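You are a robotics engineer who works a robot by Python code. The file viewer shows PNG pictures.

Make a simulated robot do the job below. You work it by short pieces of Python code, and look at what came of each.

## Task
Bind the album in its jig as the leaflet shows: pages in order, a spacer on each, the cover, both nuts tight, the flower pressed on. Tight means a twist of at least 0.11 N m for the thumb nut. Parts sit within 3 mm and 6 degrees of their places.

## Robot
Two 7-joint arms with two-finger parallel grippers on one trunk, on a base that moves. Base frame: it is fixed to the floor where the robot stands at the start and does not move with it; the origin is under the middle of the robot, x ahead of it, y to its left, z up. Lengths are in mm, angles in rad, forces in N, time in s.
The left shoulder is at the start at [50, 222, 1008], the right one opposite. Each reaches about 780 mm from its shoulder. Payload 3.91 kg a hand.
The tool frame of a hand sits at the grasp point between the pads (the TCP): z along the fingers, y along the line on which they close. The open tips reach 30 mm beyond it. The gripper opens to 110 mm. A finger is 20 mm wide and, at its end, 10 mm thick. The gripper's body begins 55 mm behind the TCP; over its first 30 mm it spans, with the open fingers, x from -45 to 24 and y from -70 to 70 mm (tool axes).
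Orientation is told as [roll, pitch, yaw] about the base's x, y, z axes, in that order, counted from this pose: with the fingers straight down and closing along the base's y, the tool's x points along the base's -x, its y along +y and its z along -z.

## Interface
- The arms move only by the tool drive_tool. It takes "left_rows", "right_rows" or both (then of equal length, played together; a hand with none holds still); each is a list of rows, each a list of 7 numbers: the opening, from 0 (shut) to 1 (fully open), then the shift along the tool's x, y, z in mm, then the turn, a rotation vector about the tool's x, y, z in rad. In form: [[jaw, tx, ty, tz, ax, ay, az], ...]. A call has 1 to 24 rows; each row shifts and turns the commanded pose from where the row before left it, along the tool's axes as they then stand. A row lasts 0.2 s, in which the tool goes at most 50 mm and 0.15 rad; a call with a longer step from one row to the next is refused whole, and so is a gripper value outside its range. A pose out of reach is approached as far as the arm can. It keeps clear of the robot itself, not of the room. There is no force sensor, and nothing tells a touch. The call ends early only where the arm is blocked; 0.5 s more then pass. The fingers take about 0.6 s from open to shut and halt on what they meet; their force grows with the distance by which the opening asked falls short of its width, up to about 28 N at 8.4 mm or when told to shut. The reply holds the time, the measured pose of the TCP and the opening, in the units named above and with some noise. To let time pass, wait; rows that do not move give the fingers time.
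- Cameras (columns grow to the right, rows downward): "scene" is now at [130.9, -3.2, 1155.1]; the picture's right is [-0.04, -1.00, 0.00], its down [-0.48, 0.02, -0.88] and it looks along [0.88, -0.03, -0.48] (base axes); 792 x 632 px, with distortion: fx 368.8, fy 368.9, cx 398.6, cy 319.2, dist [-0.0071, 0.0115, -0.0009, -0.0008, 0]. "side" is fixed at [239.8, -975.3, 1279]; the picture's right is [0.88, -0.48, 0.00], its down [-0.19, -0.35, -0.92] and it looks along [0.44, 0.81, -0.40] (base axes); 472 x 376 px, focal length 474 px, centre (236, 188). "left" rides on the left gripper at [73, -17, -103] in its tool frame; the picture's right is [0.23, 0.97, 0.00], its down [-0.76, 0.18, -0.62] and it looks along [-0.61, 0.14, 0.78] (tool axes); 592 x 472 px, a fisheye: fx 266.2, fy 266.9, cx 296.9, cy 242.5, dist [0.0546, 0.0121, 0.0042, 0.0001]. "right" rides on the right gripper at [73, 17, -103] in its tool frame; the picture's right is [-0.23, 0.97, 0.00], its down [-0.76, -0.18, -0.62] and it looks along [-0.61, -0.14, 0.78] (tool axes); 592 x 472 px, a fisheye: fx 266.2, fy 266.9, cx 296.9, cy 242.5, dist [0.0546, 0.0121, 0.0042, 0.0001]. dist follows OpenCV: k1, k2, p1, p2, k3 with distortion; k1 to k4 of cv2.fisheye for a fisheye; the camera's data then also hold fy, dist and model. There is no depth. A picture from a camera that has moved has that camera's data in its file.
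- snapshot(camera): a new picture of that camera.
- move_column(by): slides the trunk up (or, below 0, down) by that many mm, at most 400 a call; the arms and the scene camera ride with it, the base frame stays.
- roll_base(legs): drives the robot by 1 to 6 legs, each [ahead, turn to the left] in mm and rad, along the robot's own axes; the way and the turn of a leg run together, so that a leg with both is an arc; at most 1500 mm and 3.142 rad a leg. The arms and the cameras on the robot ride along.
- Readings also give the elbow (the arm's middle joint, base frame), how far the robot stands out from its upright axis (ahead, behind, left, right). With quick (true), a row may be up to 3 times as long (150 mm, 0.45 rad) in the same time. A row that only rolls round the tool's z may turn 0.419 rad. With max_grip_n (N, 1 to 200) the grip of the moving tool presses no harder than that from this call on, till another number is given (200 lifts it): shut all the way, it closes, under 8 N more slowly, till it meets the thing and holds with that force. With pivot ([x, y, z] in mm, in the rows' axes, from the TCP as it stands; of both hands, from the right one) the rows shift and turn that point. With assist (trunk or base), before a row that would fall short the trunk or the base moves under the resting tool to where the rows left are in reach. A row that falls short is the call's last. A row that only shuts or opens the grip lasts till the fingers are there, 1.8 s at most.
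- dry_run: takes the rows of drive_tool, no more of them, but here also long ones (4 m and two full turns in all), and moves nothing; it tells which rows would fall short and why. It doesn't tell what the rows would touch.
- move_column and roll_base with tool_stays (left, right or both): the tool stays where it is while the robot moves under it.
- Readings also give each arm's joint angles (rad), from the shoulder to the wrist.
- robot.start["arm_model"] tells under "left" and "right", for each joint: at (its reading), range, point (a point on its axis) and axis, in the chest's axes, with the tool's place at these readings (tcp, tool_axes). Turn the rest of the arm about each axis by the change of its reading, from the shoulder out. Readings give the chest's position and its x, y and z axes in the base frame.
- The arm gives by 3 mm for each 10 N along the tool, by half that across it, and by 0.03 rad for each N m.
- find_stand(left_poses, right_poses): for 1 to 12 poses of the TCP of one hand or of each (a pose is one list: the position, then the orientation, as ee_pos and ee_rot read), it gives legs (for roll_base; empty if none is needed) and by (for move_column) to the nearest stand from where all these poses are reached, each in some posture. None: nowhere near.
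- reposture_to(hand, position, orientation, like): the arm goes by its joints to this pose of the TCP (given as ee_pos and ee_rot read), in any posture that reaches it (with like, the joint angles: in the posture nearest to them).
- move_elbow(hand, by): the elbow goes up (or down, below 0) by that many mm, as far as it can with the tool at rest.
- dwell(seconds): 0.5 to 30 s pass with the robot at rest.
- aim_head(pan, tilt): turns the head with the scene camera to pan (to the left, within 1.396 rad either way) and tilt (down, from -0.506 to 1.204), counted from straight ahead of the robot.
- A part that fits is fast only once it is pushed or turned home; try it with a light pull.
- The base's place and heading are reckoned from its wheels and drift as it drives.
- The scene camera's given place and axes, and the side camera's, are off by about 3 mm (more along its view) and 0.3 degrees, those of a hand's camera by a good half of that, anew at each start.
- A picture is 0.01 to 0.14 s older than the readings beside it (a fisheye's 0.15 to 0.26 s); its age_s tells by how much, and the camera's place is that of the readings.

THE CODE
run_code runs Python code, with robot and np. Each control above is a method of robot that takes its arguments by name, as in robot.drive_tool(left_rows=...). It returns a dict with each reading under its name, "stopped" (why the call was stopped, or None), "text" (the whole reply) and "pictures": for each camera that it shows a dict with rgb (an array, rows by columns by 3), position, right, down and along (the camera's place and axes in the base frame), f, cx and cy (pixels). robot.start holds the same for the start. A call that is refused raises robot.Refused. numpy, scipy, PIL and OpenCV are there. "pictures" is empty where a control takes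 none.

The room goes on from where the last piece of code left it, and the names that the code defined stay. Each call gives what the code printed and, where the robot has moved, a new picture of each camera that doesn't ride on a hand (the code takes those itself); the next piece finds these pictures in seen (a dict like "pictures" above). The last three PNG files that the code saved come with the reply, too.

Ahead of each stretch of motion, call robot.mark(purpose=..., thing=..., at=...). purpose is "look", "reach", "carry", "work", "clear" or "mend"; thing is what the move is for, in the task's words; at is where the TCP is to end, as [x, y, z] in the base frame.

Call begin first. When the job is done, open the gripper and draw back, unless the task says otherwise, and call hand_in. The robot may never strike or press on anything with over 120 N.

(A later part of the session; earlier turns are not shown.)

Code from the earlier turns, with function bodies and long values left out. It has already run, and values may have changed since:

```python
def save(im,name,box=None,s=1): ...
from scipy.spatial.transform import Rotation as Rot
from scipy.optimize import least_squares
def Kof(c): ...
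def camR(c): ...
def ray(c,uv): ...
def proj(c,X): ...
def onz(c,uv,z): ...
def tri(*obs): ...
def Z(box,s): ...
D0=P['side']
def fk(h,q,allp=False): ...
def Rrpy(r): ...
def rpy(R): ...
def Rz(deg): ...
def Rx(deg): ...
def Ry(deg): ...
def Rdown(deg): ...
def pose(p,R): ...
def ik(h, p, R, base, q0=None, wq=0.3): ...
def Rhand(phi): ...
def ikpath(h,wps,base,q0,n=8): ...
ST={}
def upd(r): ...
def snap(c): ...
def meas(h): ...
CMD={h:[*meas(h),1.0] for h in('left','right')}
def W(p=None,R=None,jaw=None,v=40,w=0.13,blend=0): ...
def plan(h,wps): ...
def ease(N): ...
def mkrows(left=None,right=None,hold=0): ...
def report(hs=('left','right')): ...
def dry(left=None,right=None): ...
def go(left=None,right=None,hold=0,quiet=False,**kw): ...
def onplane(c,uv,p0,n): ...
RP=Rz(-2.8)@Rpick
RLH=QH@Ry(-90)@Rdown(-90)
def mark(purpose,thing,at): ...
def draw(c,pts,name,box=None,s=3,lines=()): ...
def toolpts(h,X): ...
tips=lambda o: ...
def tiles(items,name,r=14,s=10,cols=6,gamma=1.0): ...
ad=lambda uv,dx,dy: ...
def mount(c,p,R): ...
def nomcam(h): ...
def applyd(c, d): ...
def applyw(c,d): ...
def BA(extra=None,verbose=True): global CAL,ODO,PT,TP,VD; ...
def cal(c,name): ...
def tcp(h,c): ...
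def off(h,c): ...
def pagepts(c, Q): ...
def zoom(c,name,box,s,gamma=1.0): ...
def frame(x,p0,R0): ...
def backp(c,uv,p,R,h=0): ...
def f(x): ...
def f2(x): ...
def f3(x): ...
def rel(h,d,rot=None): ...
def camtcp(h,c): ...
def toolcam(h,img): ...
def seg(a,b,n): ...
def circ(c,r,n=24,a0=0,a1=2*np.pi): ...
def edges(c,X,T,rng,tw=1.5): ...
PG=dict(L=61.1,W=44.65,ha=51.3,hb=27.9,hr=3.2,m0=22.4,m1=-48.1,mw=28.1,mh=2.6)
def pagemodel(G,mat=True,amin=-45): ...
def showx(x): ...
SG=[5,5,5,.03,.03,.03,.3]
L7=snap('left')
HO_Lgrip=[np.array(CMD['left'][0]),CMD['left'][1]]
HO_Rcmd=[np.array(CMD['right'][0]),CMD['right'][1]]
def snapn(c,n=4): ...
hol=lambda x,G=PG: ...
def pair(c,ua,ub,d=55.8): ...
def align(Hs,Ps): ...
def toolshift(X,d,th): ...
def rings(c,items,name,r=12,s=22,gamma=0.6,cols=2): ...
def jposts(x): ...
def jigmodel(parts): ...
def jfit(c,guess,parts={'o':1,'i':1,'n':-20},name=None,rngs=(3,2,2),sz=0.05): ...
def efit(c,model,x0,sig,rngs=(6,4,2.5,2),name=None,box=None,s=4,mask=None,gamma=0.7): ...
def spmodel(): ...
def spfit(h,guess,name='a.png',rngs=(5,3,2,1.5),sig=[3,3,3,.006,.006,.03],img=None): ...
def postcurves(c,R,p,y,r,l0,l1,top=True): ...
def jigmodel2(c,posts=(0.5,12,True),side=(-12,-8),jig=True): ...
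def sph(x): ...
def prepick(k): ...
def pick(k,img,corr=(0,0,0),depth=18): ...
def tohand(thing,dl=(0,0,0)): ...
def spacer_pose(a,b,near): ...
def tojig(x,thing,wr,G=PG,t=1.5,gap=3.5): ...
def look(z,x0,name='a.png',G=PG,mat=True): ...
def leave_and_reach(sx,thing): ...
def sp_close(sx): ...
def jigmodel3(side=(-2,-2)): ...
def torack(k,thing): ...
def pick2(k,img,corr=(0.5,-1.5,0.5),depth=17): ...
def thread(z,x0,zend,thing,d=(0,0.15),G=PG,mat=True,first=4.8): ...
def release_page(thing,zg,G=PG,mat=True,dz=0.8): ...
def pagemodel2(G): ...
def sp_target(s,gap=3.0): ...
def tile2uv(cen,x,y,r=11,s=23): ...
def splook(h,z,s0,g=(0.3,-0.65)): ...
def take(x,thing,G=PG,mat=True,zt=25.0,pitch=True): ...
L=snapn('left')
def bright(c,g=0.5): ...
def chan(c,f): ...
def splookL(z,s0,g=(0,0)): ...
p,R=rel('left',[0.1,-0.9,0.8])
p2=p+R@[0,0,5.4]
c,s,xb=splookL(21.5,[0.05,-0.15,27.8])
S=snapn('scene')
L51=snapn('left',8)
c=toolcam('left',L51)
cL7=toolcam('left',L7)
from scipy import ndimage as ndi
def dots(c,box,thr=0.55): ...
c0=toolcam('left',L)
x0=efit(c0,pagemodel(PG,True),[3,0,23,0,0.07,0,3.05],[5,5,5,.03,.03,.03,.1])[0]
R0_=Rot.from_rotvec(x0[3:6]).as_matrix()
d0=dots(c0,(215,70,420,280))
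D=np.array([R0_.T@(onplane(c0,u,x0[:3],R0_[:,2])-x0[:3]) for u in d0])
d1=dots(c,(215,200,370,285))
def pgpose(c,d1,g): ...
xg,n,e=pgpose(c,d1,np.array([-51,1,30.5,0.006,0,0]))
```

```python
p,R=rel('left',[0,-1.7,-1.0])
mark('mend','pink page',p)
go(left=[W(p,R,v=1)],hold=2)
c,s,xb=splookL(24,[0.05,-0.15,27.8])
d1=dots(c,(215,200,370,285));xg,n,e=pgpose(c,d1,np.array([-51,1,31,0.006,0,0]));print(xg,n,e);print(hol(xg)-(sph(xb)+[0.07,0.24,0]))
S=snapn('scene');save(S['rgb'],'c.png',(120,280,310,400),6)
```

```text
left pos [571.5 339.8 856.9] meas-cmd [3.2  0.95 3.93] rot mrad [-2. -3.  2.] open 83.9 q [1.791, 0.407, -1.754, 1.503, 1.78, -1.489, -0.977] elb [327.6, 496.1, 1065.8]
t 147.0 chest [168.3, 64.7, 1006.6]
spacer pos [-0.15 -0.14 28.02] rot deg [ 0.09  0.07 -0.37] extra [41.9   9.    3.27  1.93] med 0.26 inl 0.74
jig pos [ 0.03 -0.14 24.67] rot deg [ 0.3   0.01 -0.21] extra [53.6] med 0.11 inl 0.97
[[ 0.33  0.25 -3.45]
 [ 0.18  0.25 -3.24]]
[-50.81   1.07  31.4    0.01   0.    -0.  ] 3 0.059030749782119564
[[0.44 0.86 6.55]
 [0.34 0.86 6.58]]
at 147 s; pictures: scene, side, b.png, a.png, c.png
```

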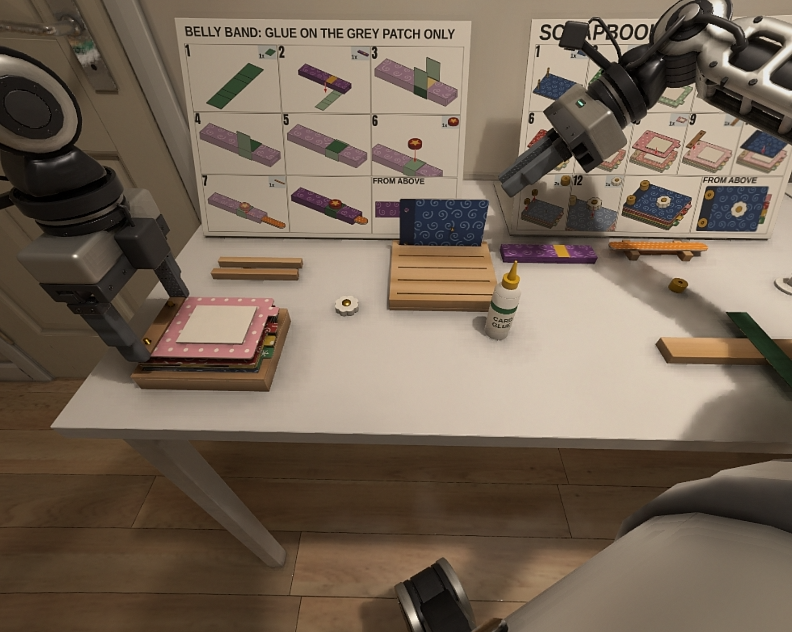

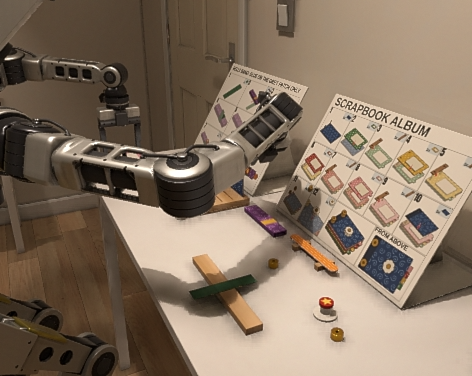

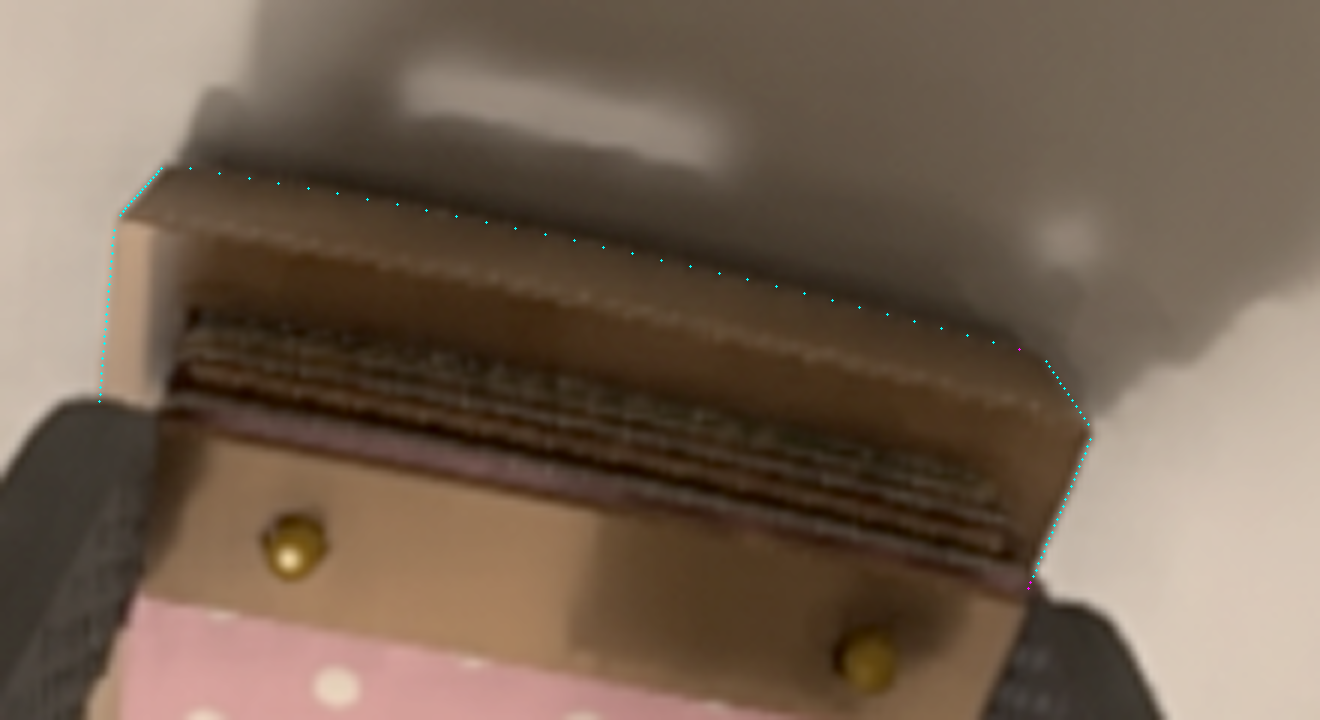

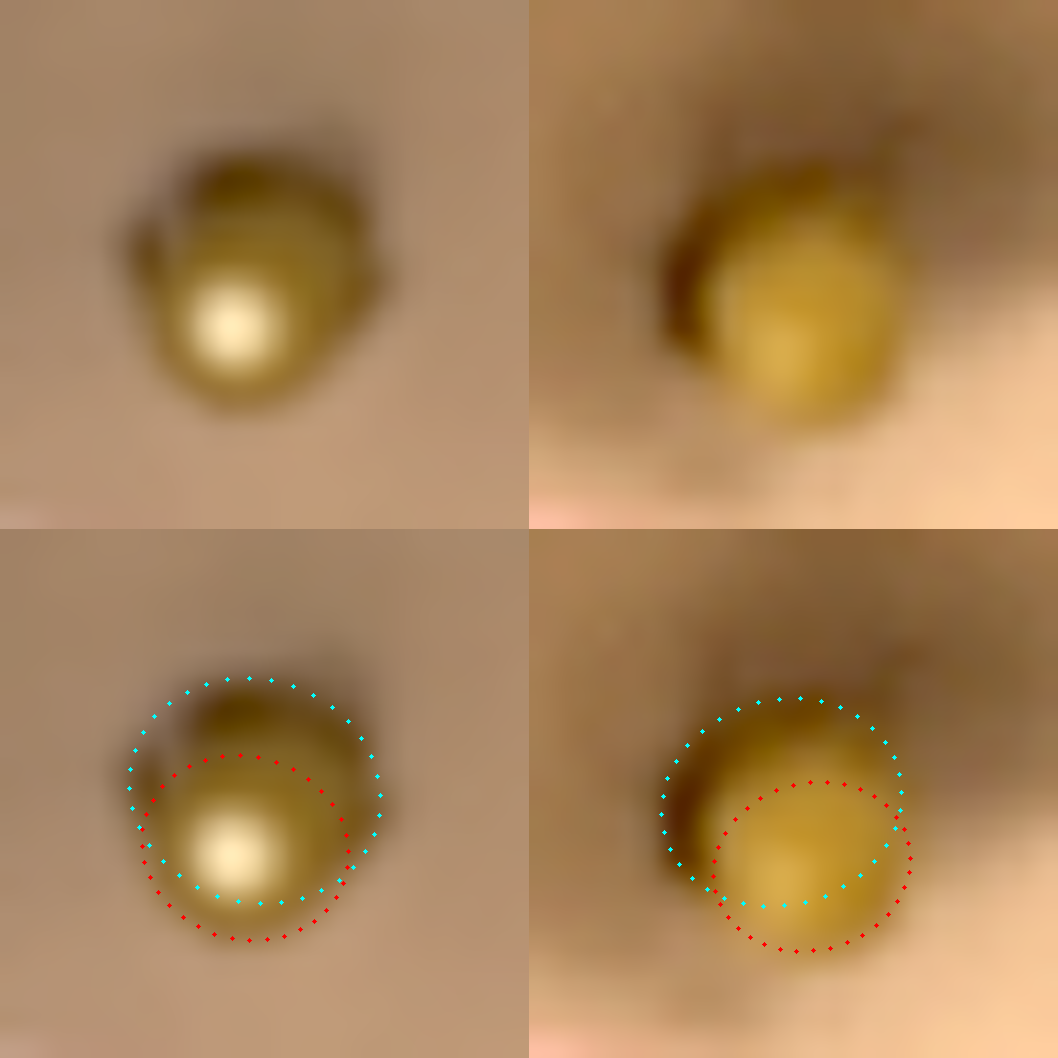

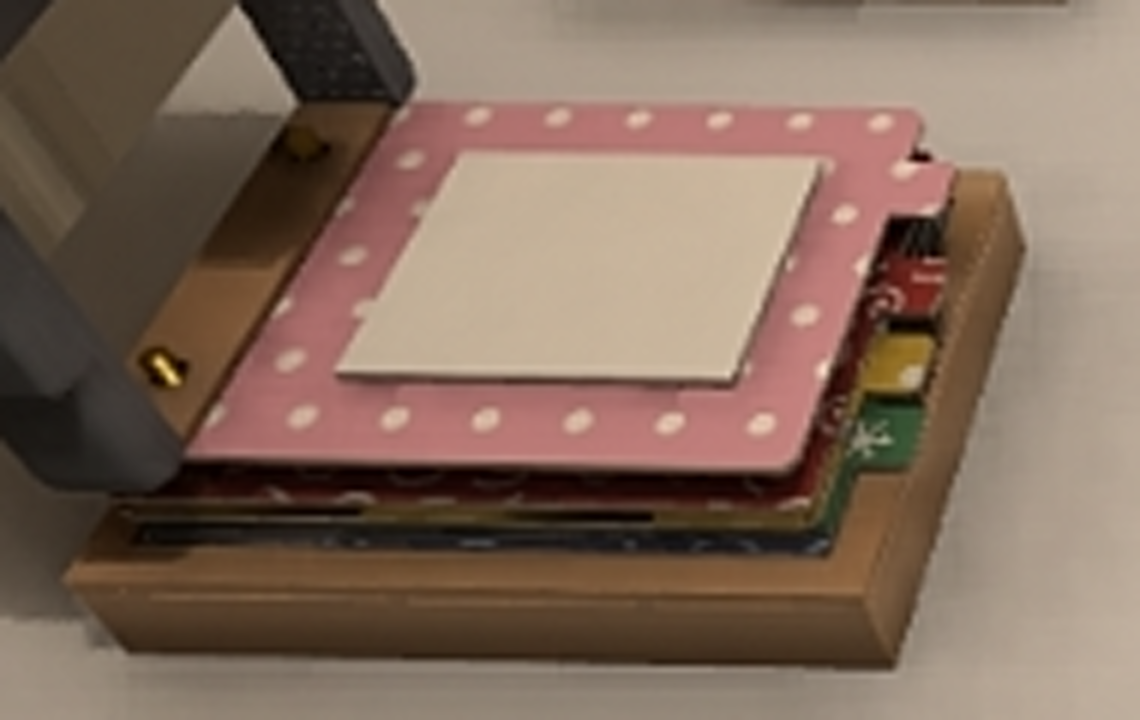

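```python
p,R=rel('left',[0,1.3,-2.6])
mark('mend','pink page',p)
go(left=[W(p,R,v=3)],quiet=True)
go(left=[W(jaw=97/110)],hold=3)
def stackL(z):
    img=snapn('left',6);c=toolcam('left',img)
    xb=efit(c,jigmodel3(),[0.1,-0.2,z,0.006,0,-0.006,53.6],[2,2,1,.003,.003,.01,.001],rngs=(3,2.5,2,1.5));print('jig',showx(xb));xb=xb[0]
    save(bright(c,.7)['rgb'],'a.png',(180,100,440,310),4)
    S=snapn('scene');save(S['rgb'],'c.png',(120,280,310,400),6)
    return c,xb
c,xb=stackL(24.6)
d1=dots(c,(215,190,370,285));print(d1)
```

```text
left pos [570.  338.9 856.6] meas-cmd [0.4  0.1  1.03] rot mrad [-0. -2.  2.] open 97.5 q [1.791, 0.405, -1.754, 1.503, 1.778, -1.489, -0.976] elb [330.0, 495.9, 1067.1]
t 148.6 chest [168.4, 65.0, 1006.6]
jig pos [-0.04  0.44 23.77] rot deg [0.29 0.04 0.04] extra [53.6] med 0.08 inl 0.96
[[254.57 208.57]
 [233.15 215.09]
 [294.29 216.78]
 [272.1  222.98]
 [332.65 224.91]
 [310.3  230.82]
 [230.72 234.54]
 [346.58 238.21]
 [228.67 251.96]
 [338.74 255.39]]
at 149 s; pictures: scene, side, a.png, c.png
```

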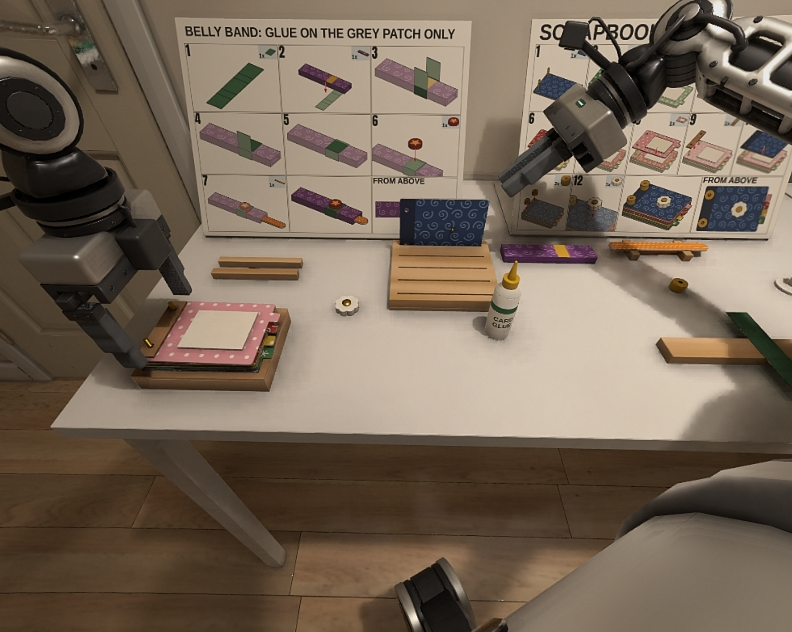

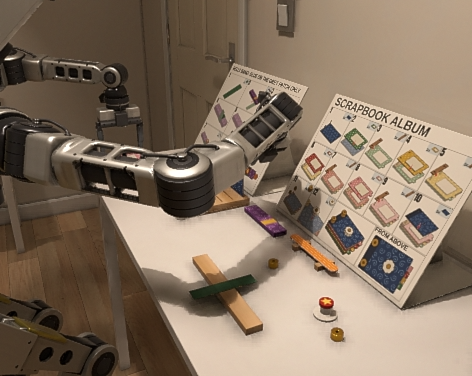

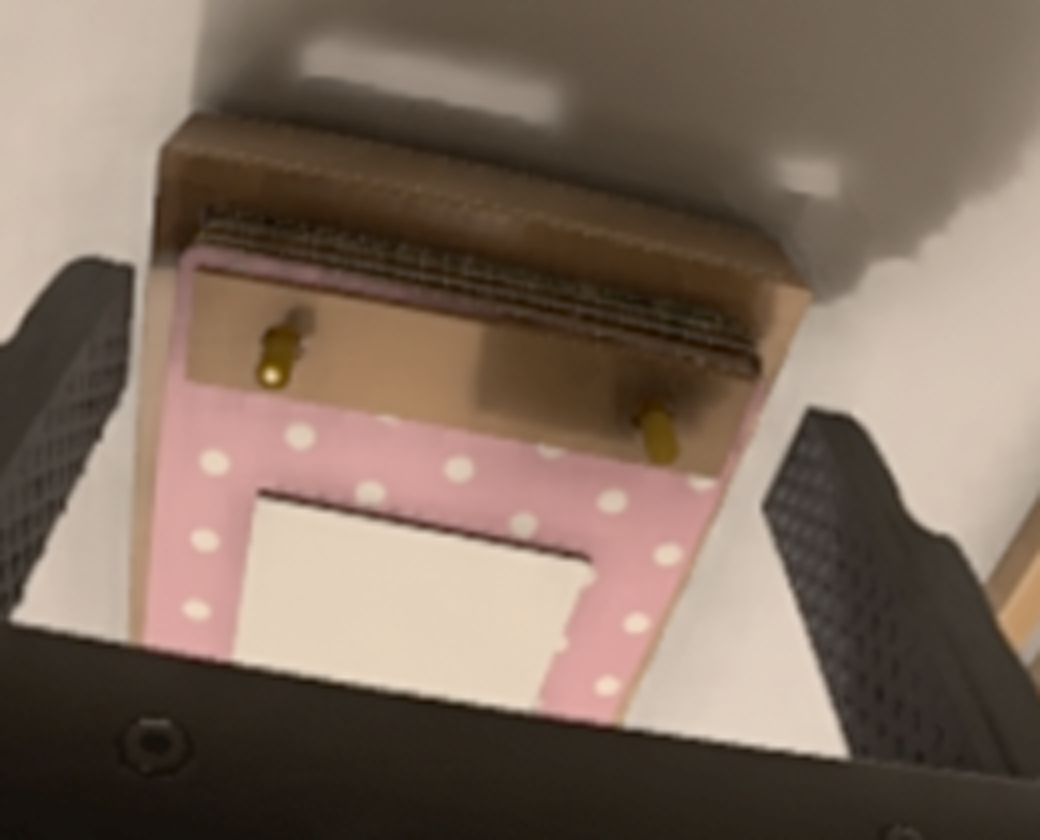

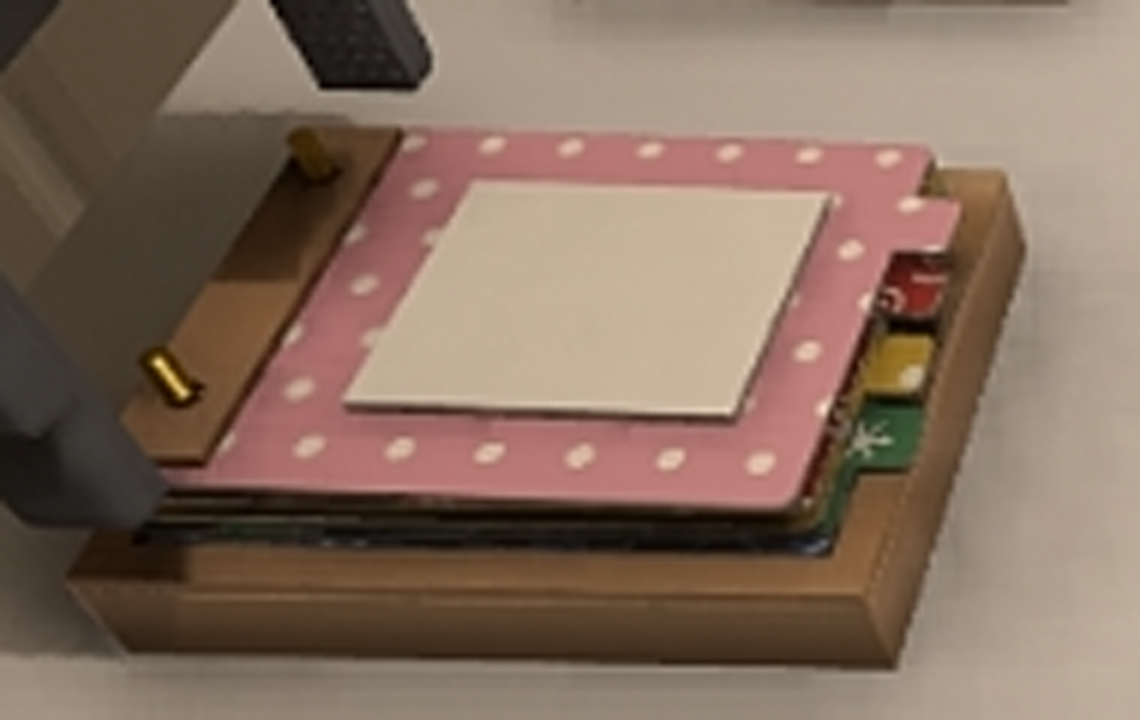

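```python
xg,n,e=pgpose(c,d1,np.array([-51,1,37.3,0.006,0,0]));print(xg,n,e);print(hol(xg)-(sph(xb)+[0.07,0.24,0]))
sx,_=spfit('left',[0,0.5,34.2],sig=[2,2,2,.004,.004,.02],rngs=(3,2,1.5));print(sph(sx)-(sph(xb)+[0.07,0.24,0]))
R43=snapn('right');cr=cal(R43,'right');save(R43['rgb'],'b.png',None,2)
print({k:np.round(v,1).tolist() for k,v in PT.items()})
print(HO_Lgrip,HO_Rcmd,RLH,RP)
```

```text
[-50.74  -1.1   36.32   0.01   0.     0.02] 3 0.050344592054988396
[[ 1.08 -0.71 12.52]
 [-0.04 -0.72 12.57]]
spacer pos [ 0.18  0.06 33.27] rot deg [-0.02  0.13 -0.59] extra [41.9   9.    3.16  1.94] med 0.26 inl 0.70
[[-0.16 -0.63  9.65]
 [ 0.46 -0.63  9.34]]
{'back FR': [610.6, 222.1, 802.8], 'back NL': [526.9, 350.4, 801.3], 'back NR': [521.0, 225.7, 802.4], 'cov TL': [761.4, 70.3, 873.7], 'cov TR': [756.3, -51.6, 874.5], 'flower': [642.6, 142.8, 789.0], 'glue tip': [596.7, -48.1, 888.7], 'gre TL': [703.5, 72.4, 873.5], 'gre TR': [698.8, -49.7, 874.2], 'jig FR': [618.9, 213.8, 801.8], 'jig NL': [518.0, 357.8, 801.6], 'jig NR': [513.2, 218.5, 800.0], 'jig NR bot': [512.9, 218.1, 779.1], 'pink TL': [675.5, 73.5, 873.3], 'pink TR': [669.9, -49.3, 874.4], 'post_far_base': [597.9, 336.4, 803.7], 'post_far_top': [598.1, 336.3, 833.8], 'post_near_base': [542.7, 338.9, 803.3], 'post_near_top': [542.5, 338.8, 833.4], 'red TL': [731.4, 71.3, 874.0], 'red TR': [726.4, -51.2, 874.2], 's1 hL': [533.7, 160.4, 781.8], 's1 hR': [518.8, 106.5, 781.8], 's2 hL': [542.7, -7.8, 781.8], 's2 hR': [543.3, -63.5, 781.7], 's3 hF': [560.3, -155.3, 781.8], 's3 hN': [504.9, -152.4, 781.8], 's4 hL': [670.1, -167.4, 781.7], 's4 hR': [688.6, -220.2, 781.6], 'yel TL': [647.9, 74.5, 873.3], 'yel TR': [642.8, -47.9, 874.1]}
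[array([545.39, 165.3 , 976.07]), array([[-0.  ,  0.87,  0.5 ],
       [ 1.  ,  0.  ,  0.  ],
       [-0.  ,  0.5 , -0.87]])] [array([604.74, 100.39, 980.33]), array([[ 0.61,  0.5 , -0.61],
       [ 0.71,  0.  ,  0.71],
       [ 0.35, -0.87, -0.35]])] [[-0.    0.87  0.5 ]
 [ 1.    0.    0.  ]
 [-0.    0.5  -0.87]] [[ 0.03  1.    0.03]
 [ 0.71 -0.05  0.71]
 [ 0.71  0.   -0.71]]
at 149 s; pictures: a.png, b.png
```

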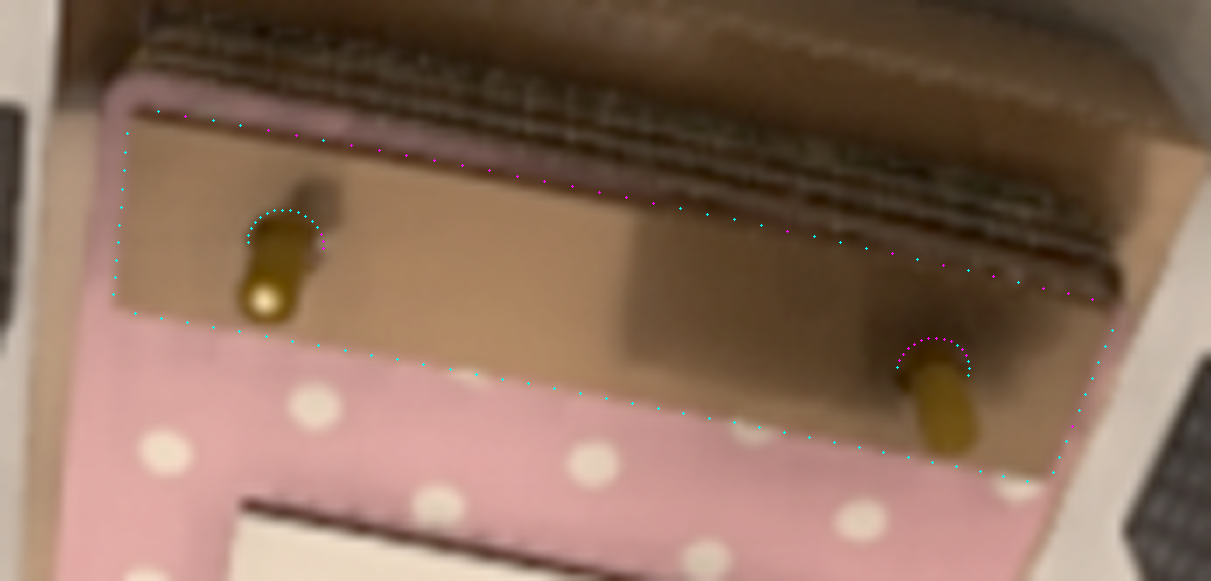

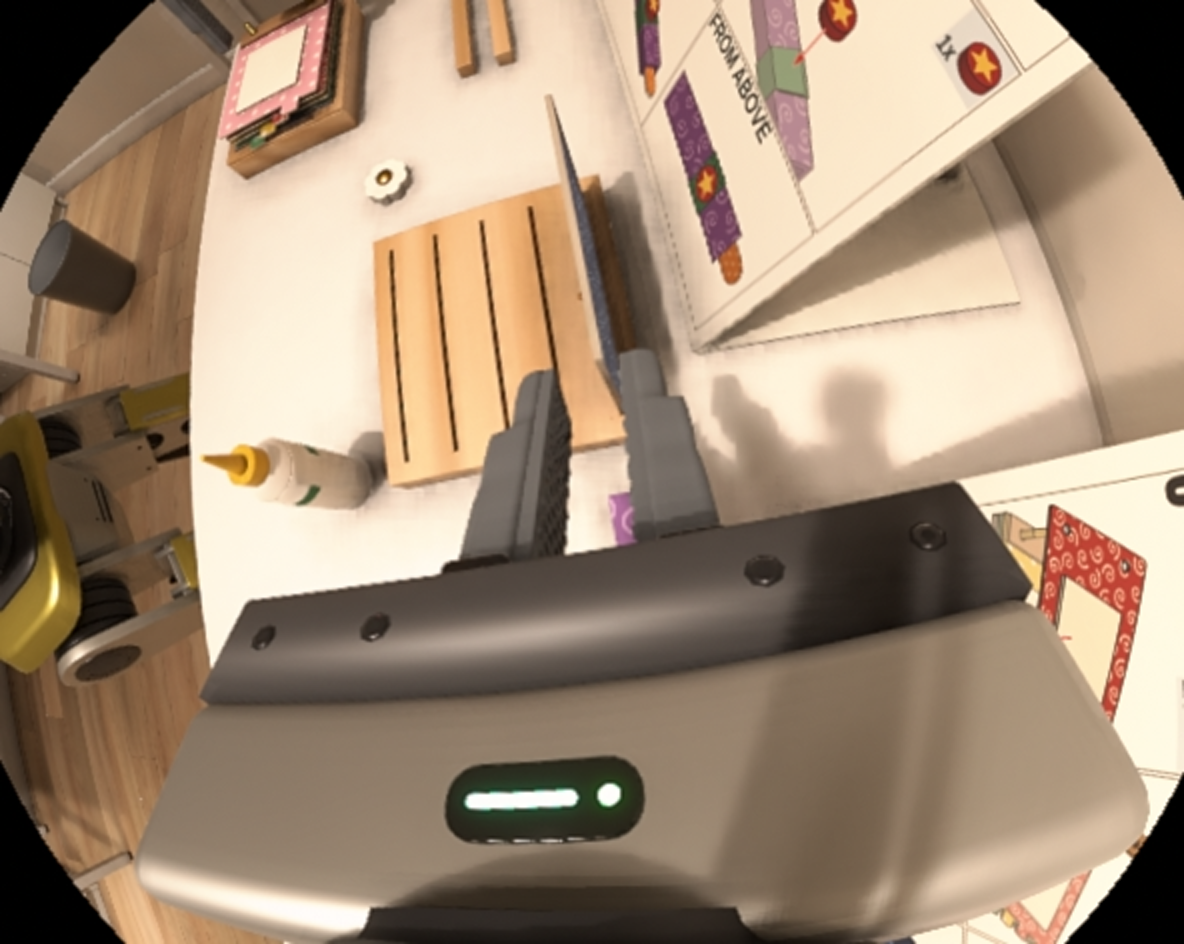

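```python
TR,TL=PT['cov TR'],PT['cov TL']
draw(cr,[TR,TL],'a.png',(255,35,345,215),6,[(TR,TL),(TR,TR-[0,0,75])])
tiles([(cr,proj(cr,TR)),(cr,proj(cr,TL))],'b.png',r=16,s=16,cols=2)
print(camtcp('right',R43)[0],meas('right')[0],CMD['right'][0])
```

```text
[753.24 -90.58 916.63] [754.2 -89.8 915.3] [754.81 -89.9  915.63]
at 149 s; pictures: a.png, b.png
```

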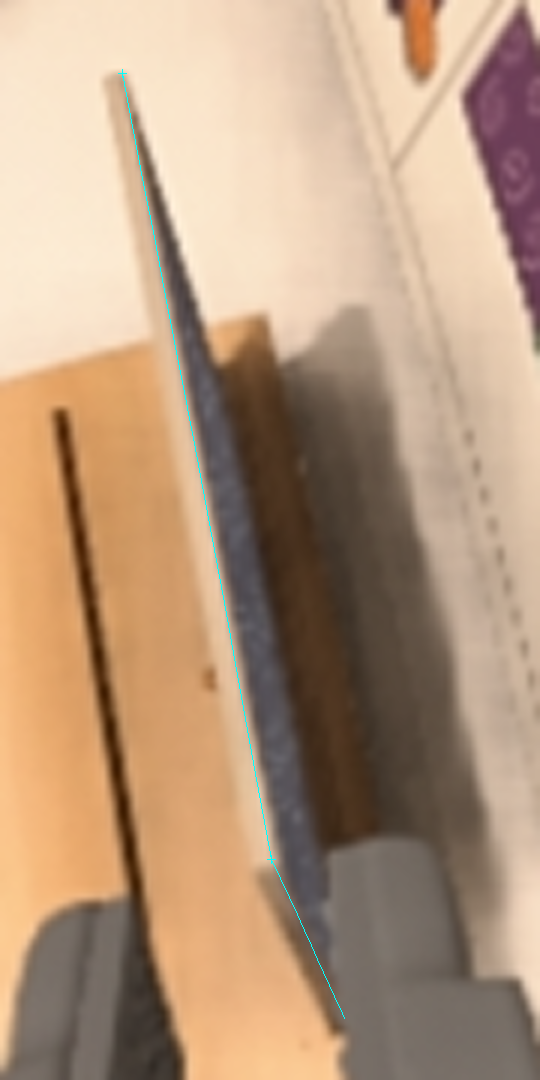

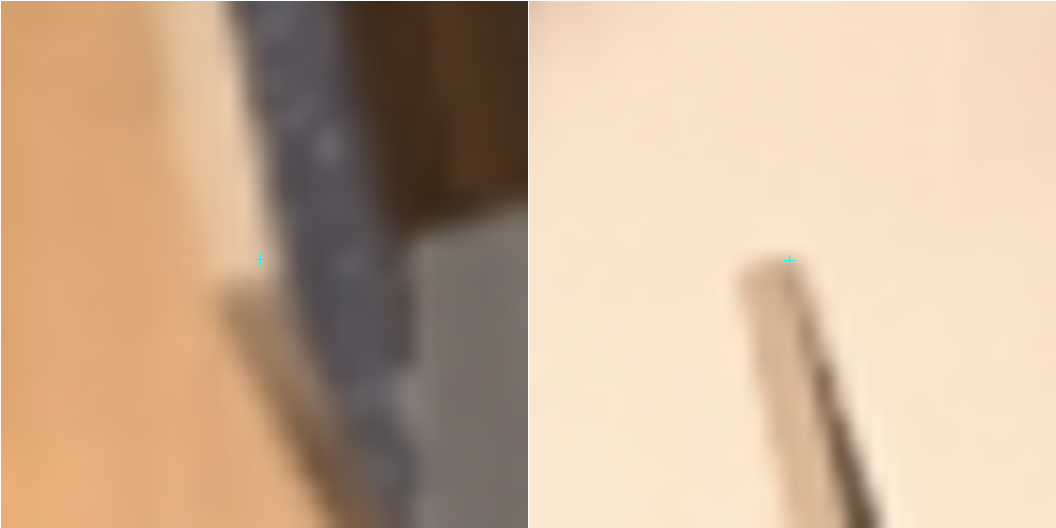

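```python
pc,Rc=camtcp('right',R43)
g=CMD['right'][0]+PT['cov TR']+np.array([-0.5,-1.3,0.3])+(17-30)*RP[:,2]-pc
p0=CMD['left'][0]
mark('reach','cover',g)
go(right=[W(g,v=25)],left=[W(p0+[0,0,35],v=25,blend=20),W([505,265,1020],RLH,jaw=1.0)],max_grip_n=200)
go(right=[W(jaw=0)],hold=1)
print('tcp - corner',meas('right')[0]-PT['cov TR'])
save(snap('right')['rgb'],'a.png',(240,35,360,260),4)
```

```text
left pos [ 506.3  265.4 1021.4] meas-cmd [1.3 0.4 1.4] rot mrad [-1.  1.  1.] open 108.8 q [2.154, 0.562, -1.545, 2.035, 1.703, -1.395, -0.478] elb [257.1, 508.2, 1157.8]
right pos [758.1 -62.2 881.7] meas-cmd [ 1.2  -0.76 -1.32] rot mrad [1. 2. 6.] open 16.6 q [1.246, 1.342, -1.148, 1.518, -0.995, 1.218, -1.021] elb [500.7, -338.6, 989.5]
t 150.6 chest [168.6, 65.6, 1009.3]
right pos [757.7 -62.3 881.8] meas-cmd [ 0.8  -0.86 -1.22] rot mrad [1. 5. 4.] open 2.3 q [1.246, 1.342, -1.148, 1.517, -0.993, 1.22, -1.021] elb [500.7, -338.6, 989.5]
t 151.4 chest [168.6, 65.6, 1009.3]
tcp - corner [  1.42 -10.66   7.27]
at 151 s; pictures: scene, side, a.png
```

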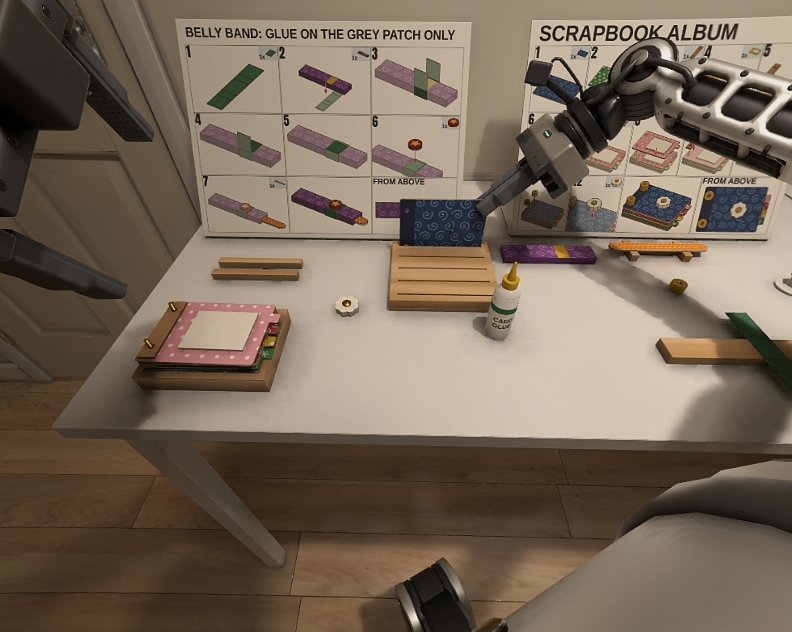

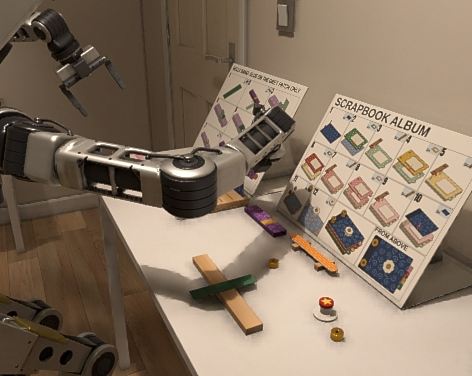

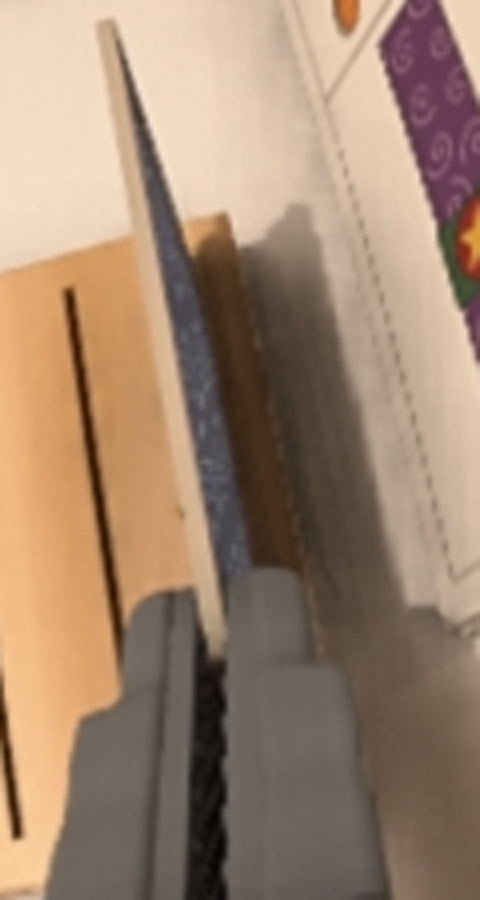

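```python
p0=CMD['right'][0]
wr=[W(p0+[0,0,25],v=18),W(p0+[0,0,128],v=40,blend=25),W(HO_Rcmd[0],HO_Rcmd[1])]
pl=HO_Lgrip[0]-17*RLH[:,2]
wl=[W(pl,v=25)]
mark('carry','cover',HO_Rcmd[0])
go(left=wl,right=wr,hold=2)
L52=snapn('left',6);c=toolcam('left',L52)
x=efit(c,pagemodel(PG,False),[3,0,42,0,0,0,3.05],SG,name='a.png');print(showx(x))
save(bright(c,.7)['rgb'],'b.png',None,2)
```

```text
left pos [539.5 165.  992.5] meas-cmd [ 2.61 -0.3   1.71] rot mrad [-1.  1.  1.] open 108.8 q [2.133, 0.206, -1.58, 1.881, 1.627, -1.346, -0.276] elb [329.1, 428.2, 1166.1]
right pos [603.3  99.5 983.2] meas-cmd [-1.44 -0.89  2.87] rot mrad [-1. -3. -4.] open 2.3 q [1.403, 1.035, -1.203, 1.674, -0.506, 1.346, -0.045] elb [561.2, -267.6, 985.0]
t 154.7 chest [168.0, 64.7, 1006.5]
pos [ 5.28  0.35 39.64] rot deg [-0.53 -0.29  0.01] extra [3.1] med 0.15 inl 0.94
at 155 s; pictures: scene, side, a.png, b.png
```

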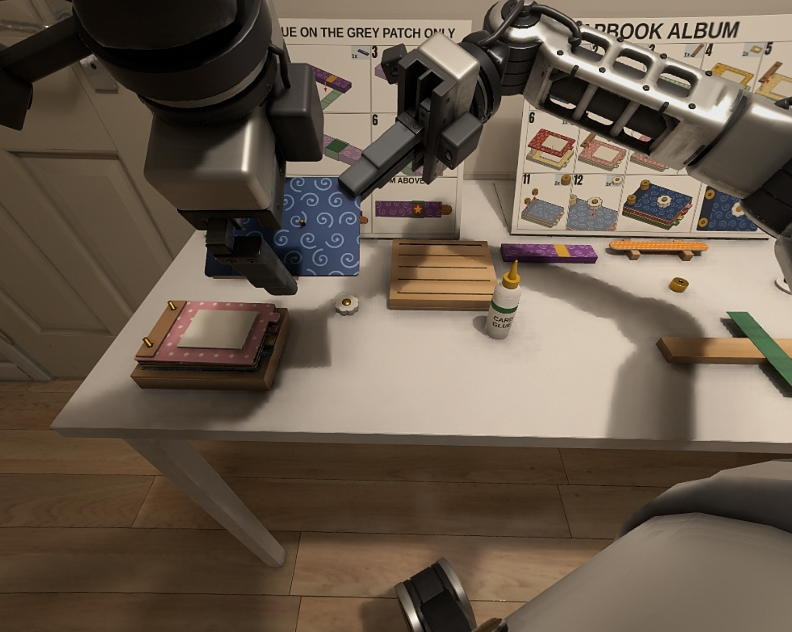

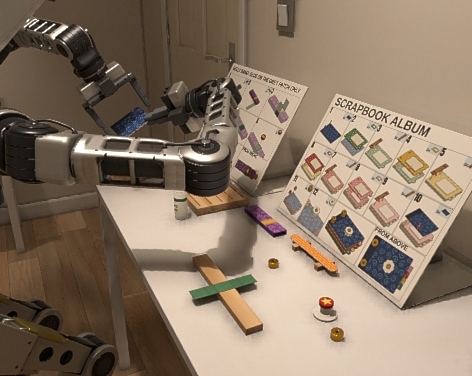

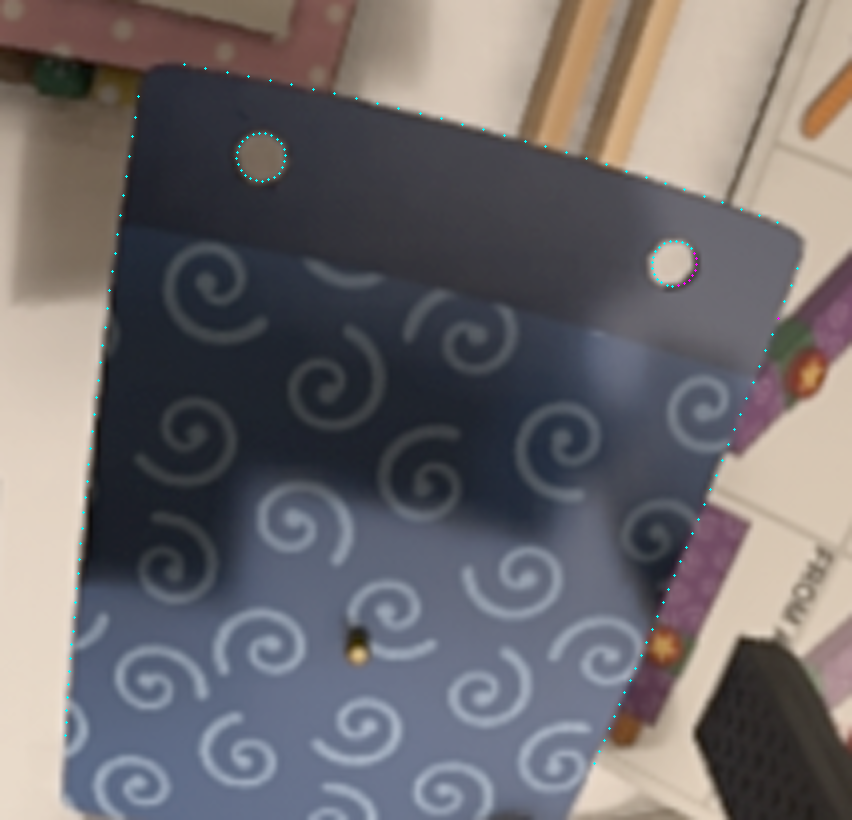

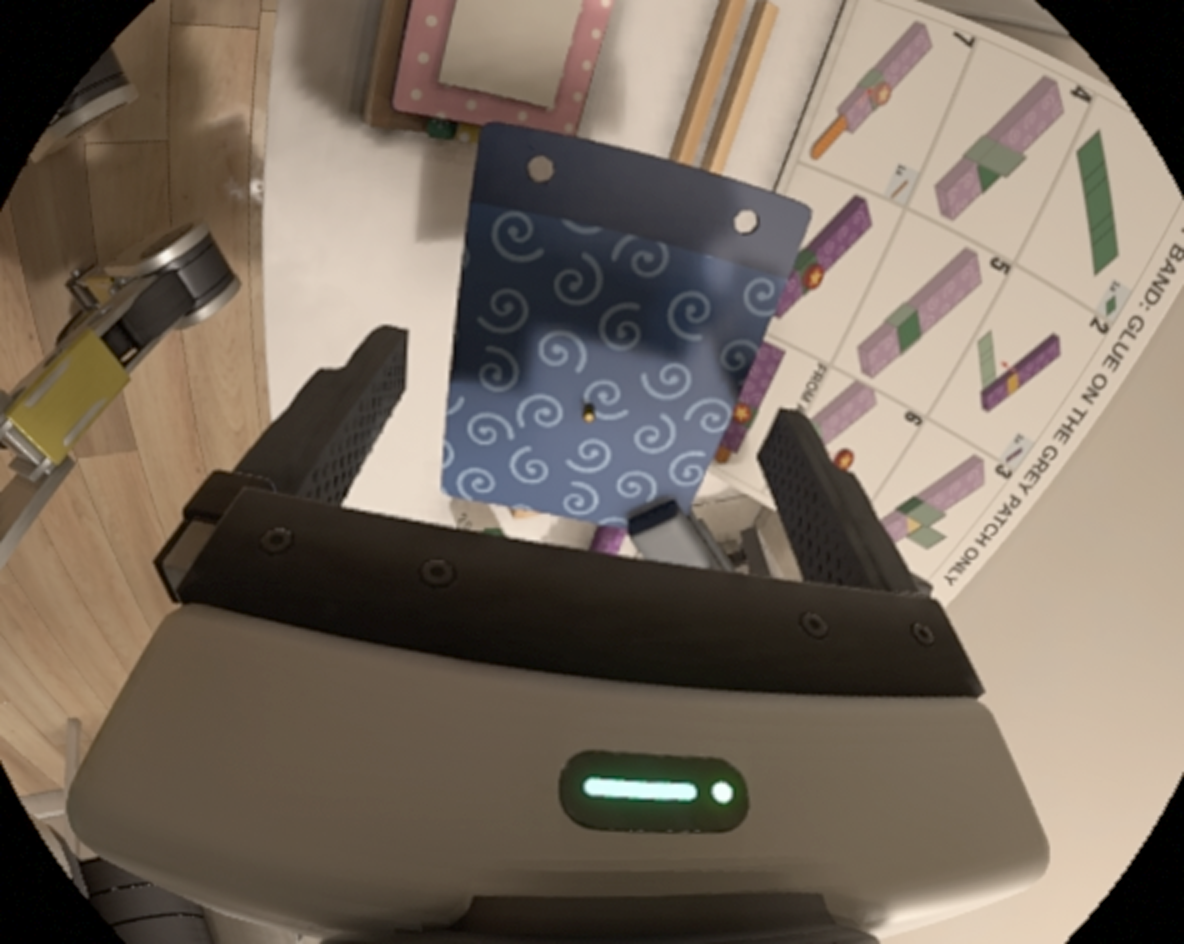

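```python
xc=take(x[0],'cover',mat=False,zt=26.2)
```

```text
left pos [544.4 168.  981.5] meas-cmd [0.48 0.42 2.18] rot mrad [-1.  3. -1.] open 89.3 q [2.114, 0.211, -1.609, 1.887, 1.602, -1.307, -0.279] elb [333.6, 431.8, 1159.4]
t 157.1 chest [168.2, 64.9, 1008.8]
pos [ 3.3   0.04 26.7 ] rot deg [ 0.11  1.1  -0.03] extra [3.07] med 0.17 inl 0.86
at 157 s; pictures: scene, side, a.png, b.png
```

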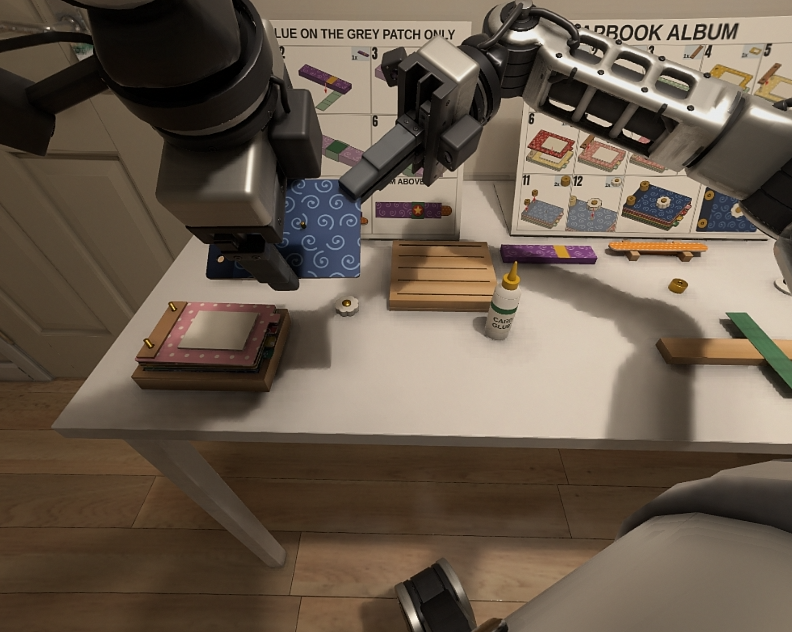

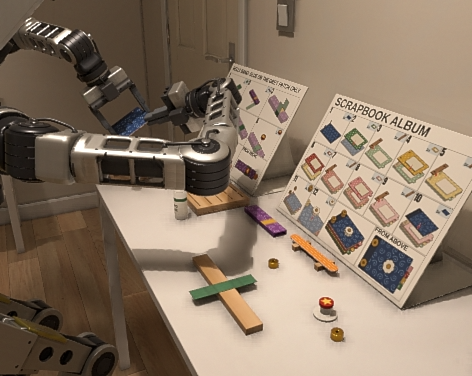

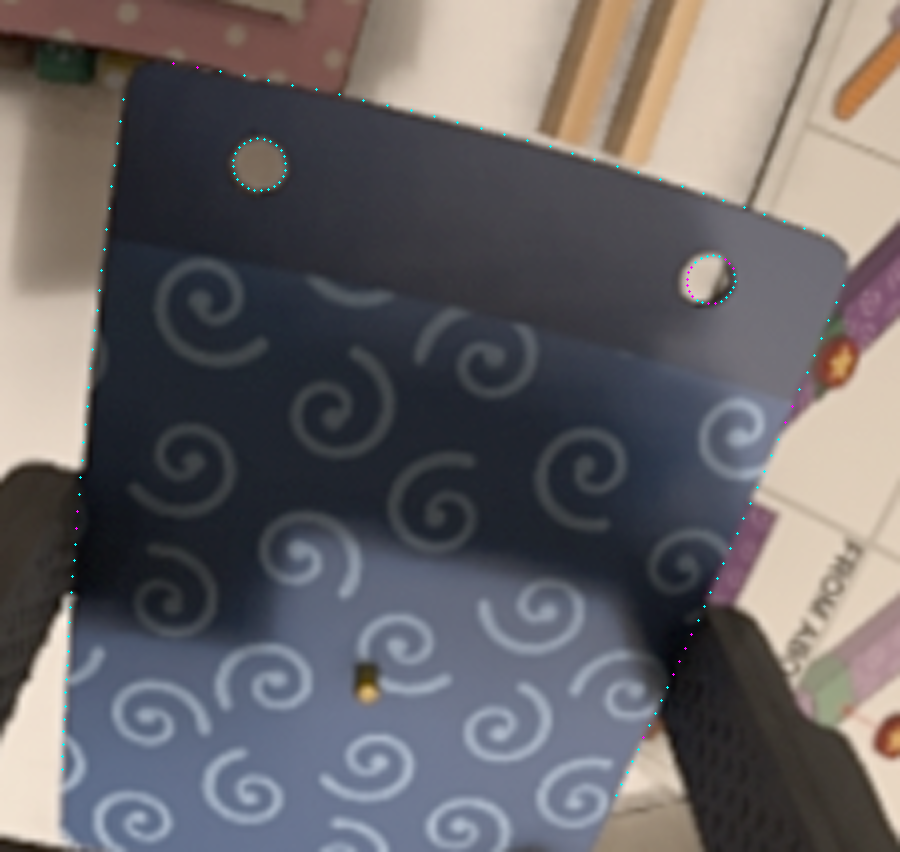

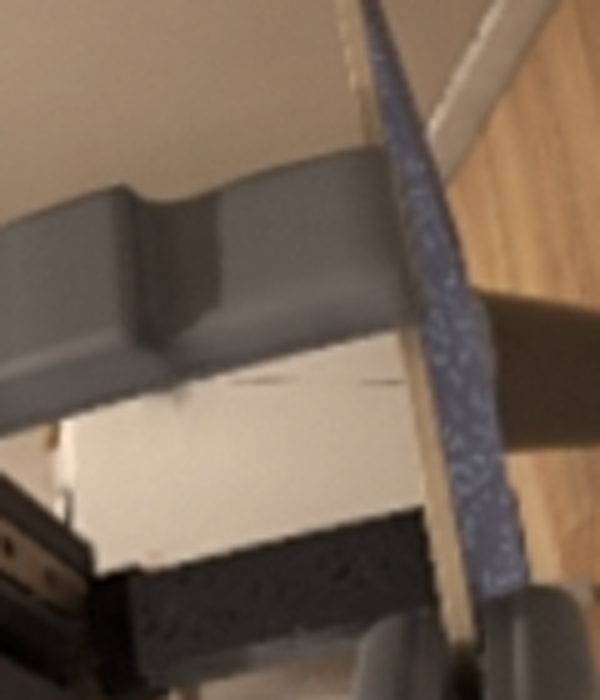

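```python
S=snapn('scene',6);D_=snapn('side',6);cs=cal(S,'scene');cd=cal(D_,'side')
tiles([(cs,(678,286)),(cd,(274,263)),(cd,(337,334))],'a.png',r=14,s=14,cols=3)
print(ST["right joints allow a turn about the tool's z of"],ST["left joints allow a turn about the tool's z of"])
print(onz(cs,(678,282.5),792),onz(cd,(274,261),792),onz(cd,(337,331),792))
print(D_['position'],D0['position'],ST['robot x, y, heading'])
```

```text
[3.316, -3.491] [2.618, -3.316]
[ 672.89 -316.2   792.  ] [ 670.21 -331.86  792.  ] [ 647.56 -543.55  792.  ]
[ 239.8 -975.3 1279. ] [ 239.8 -975.3 1279. ] [167.2, 61.9, 0.435]
at 157 s; pictures: a.png
```

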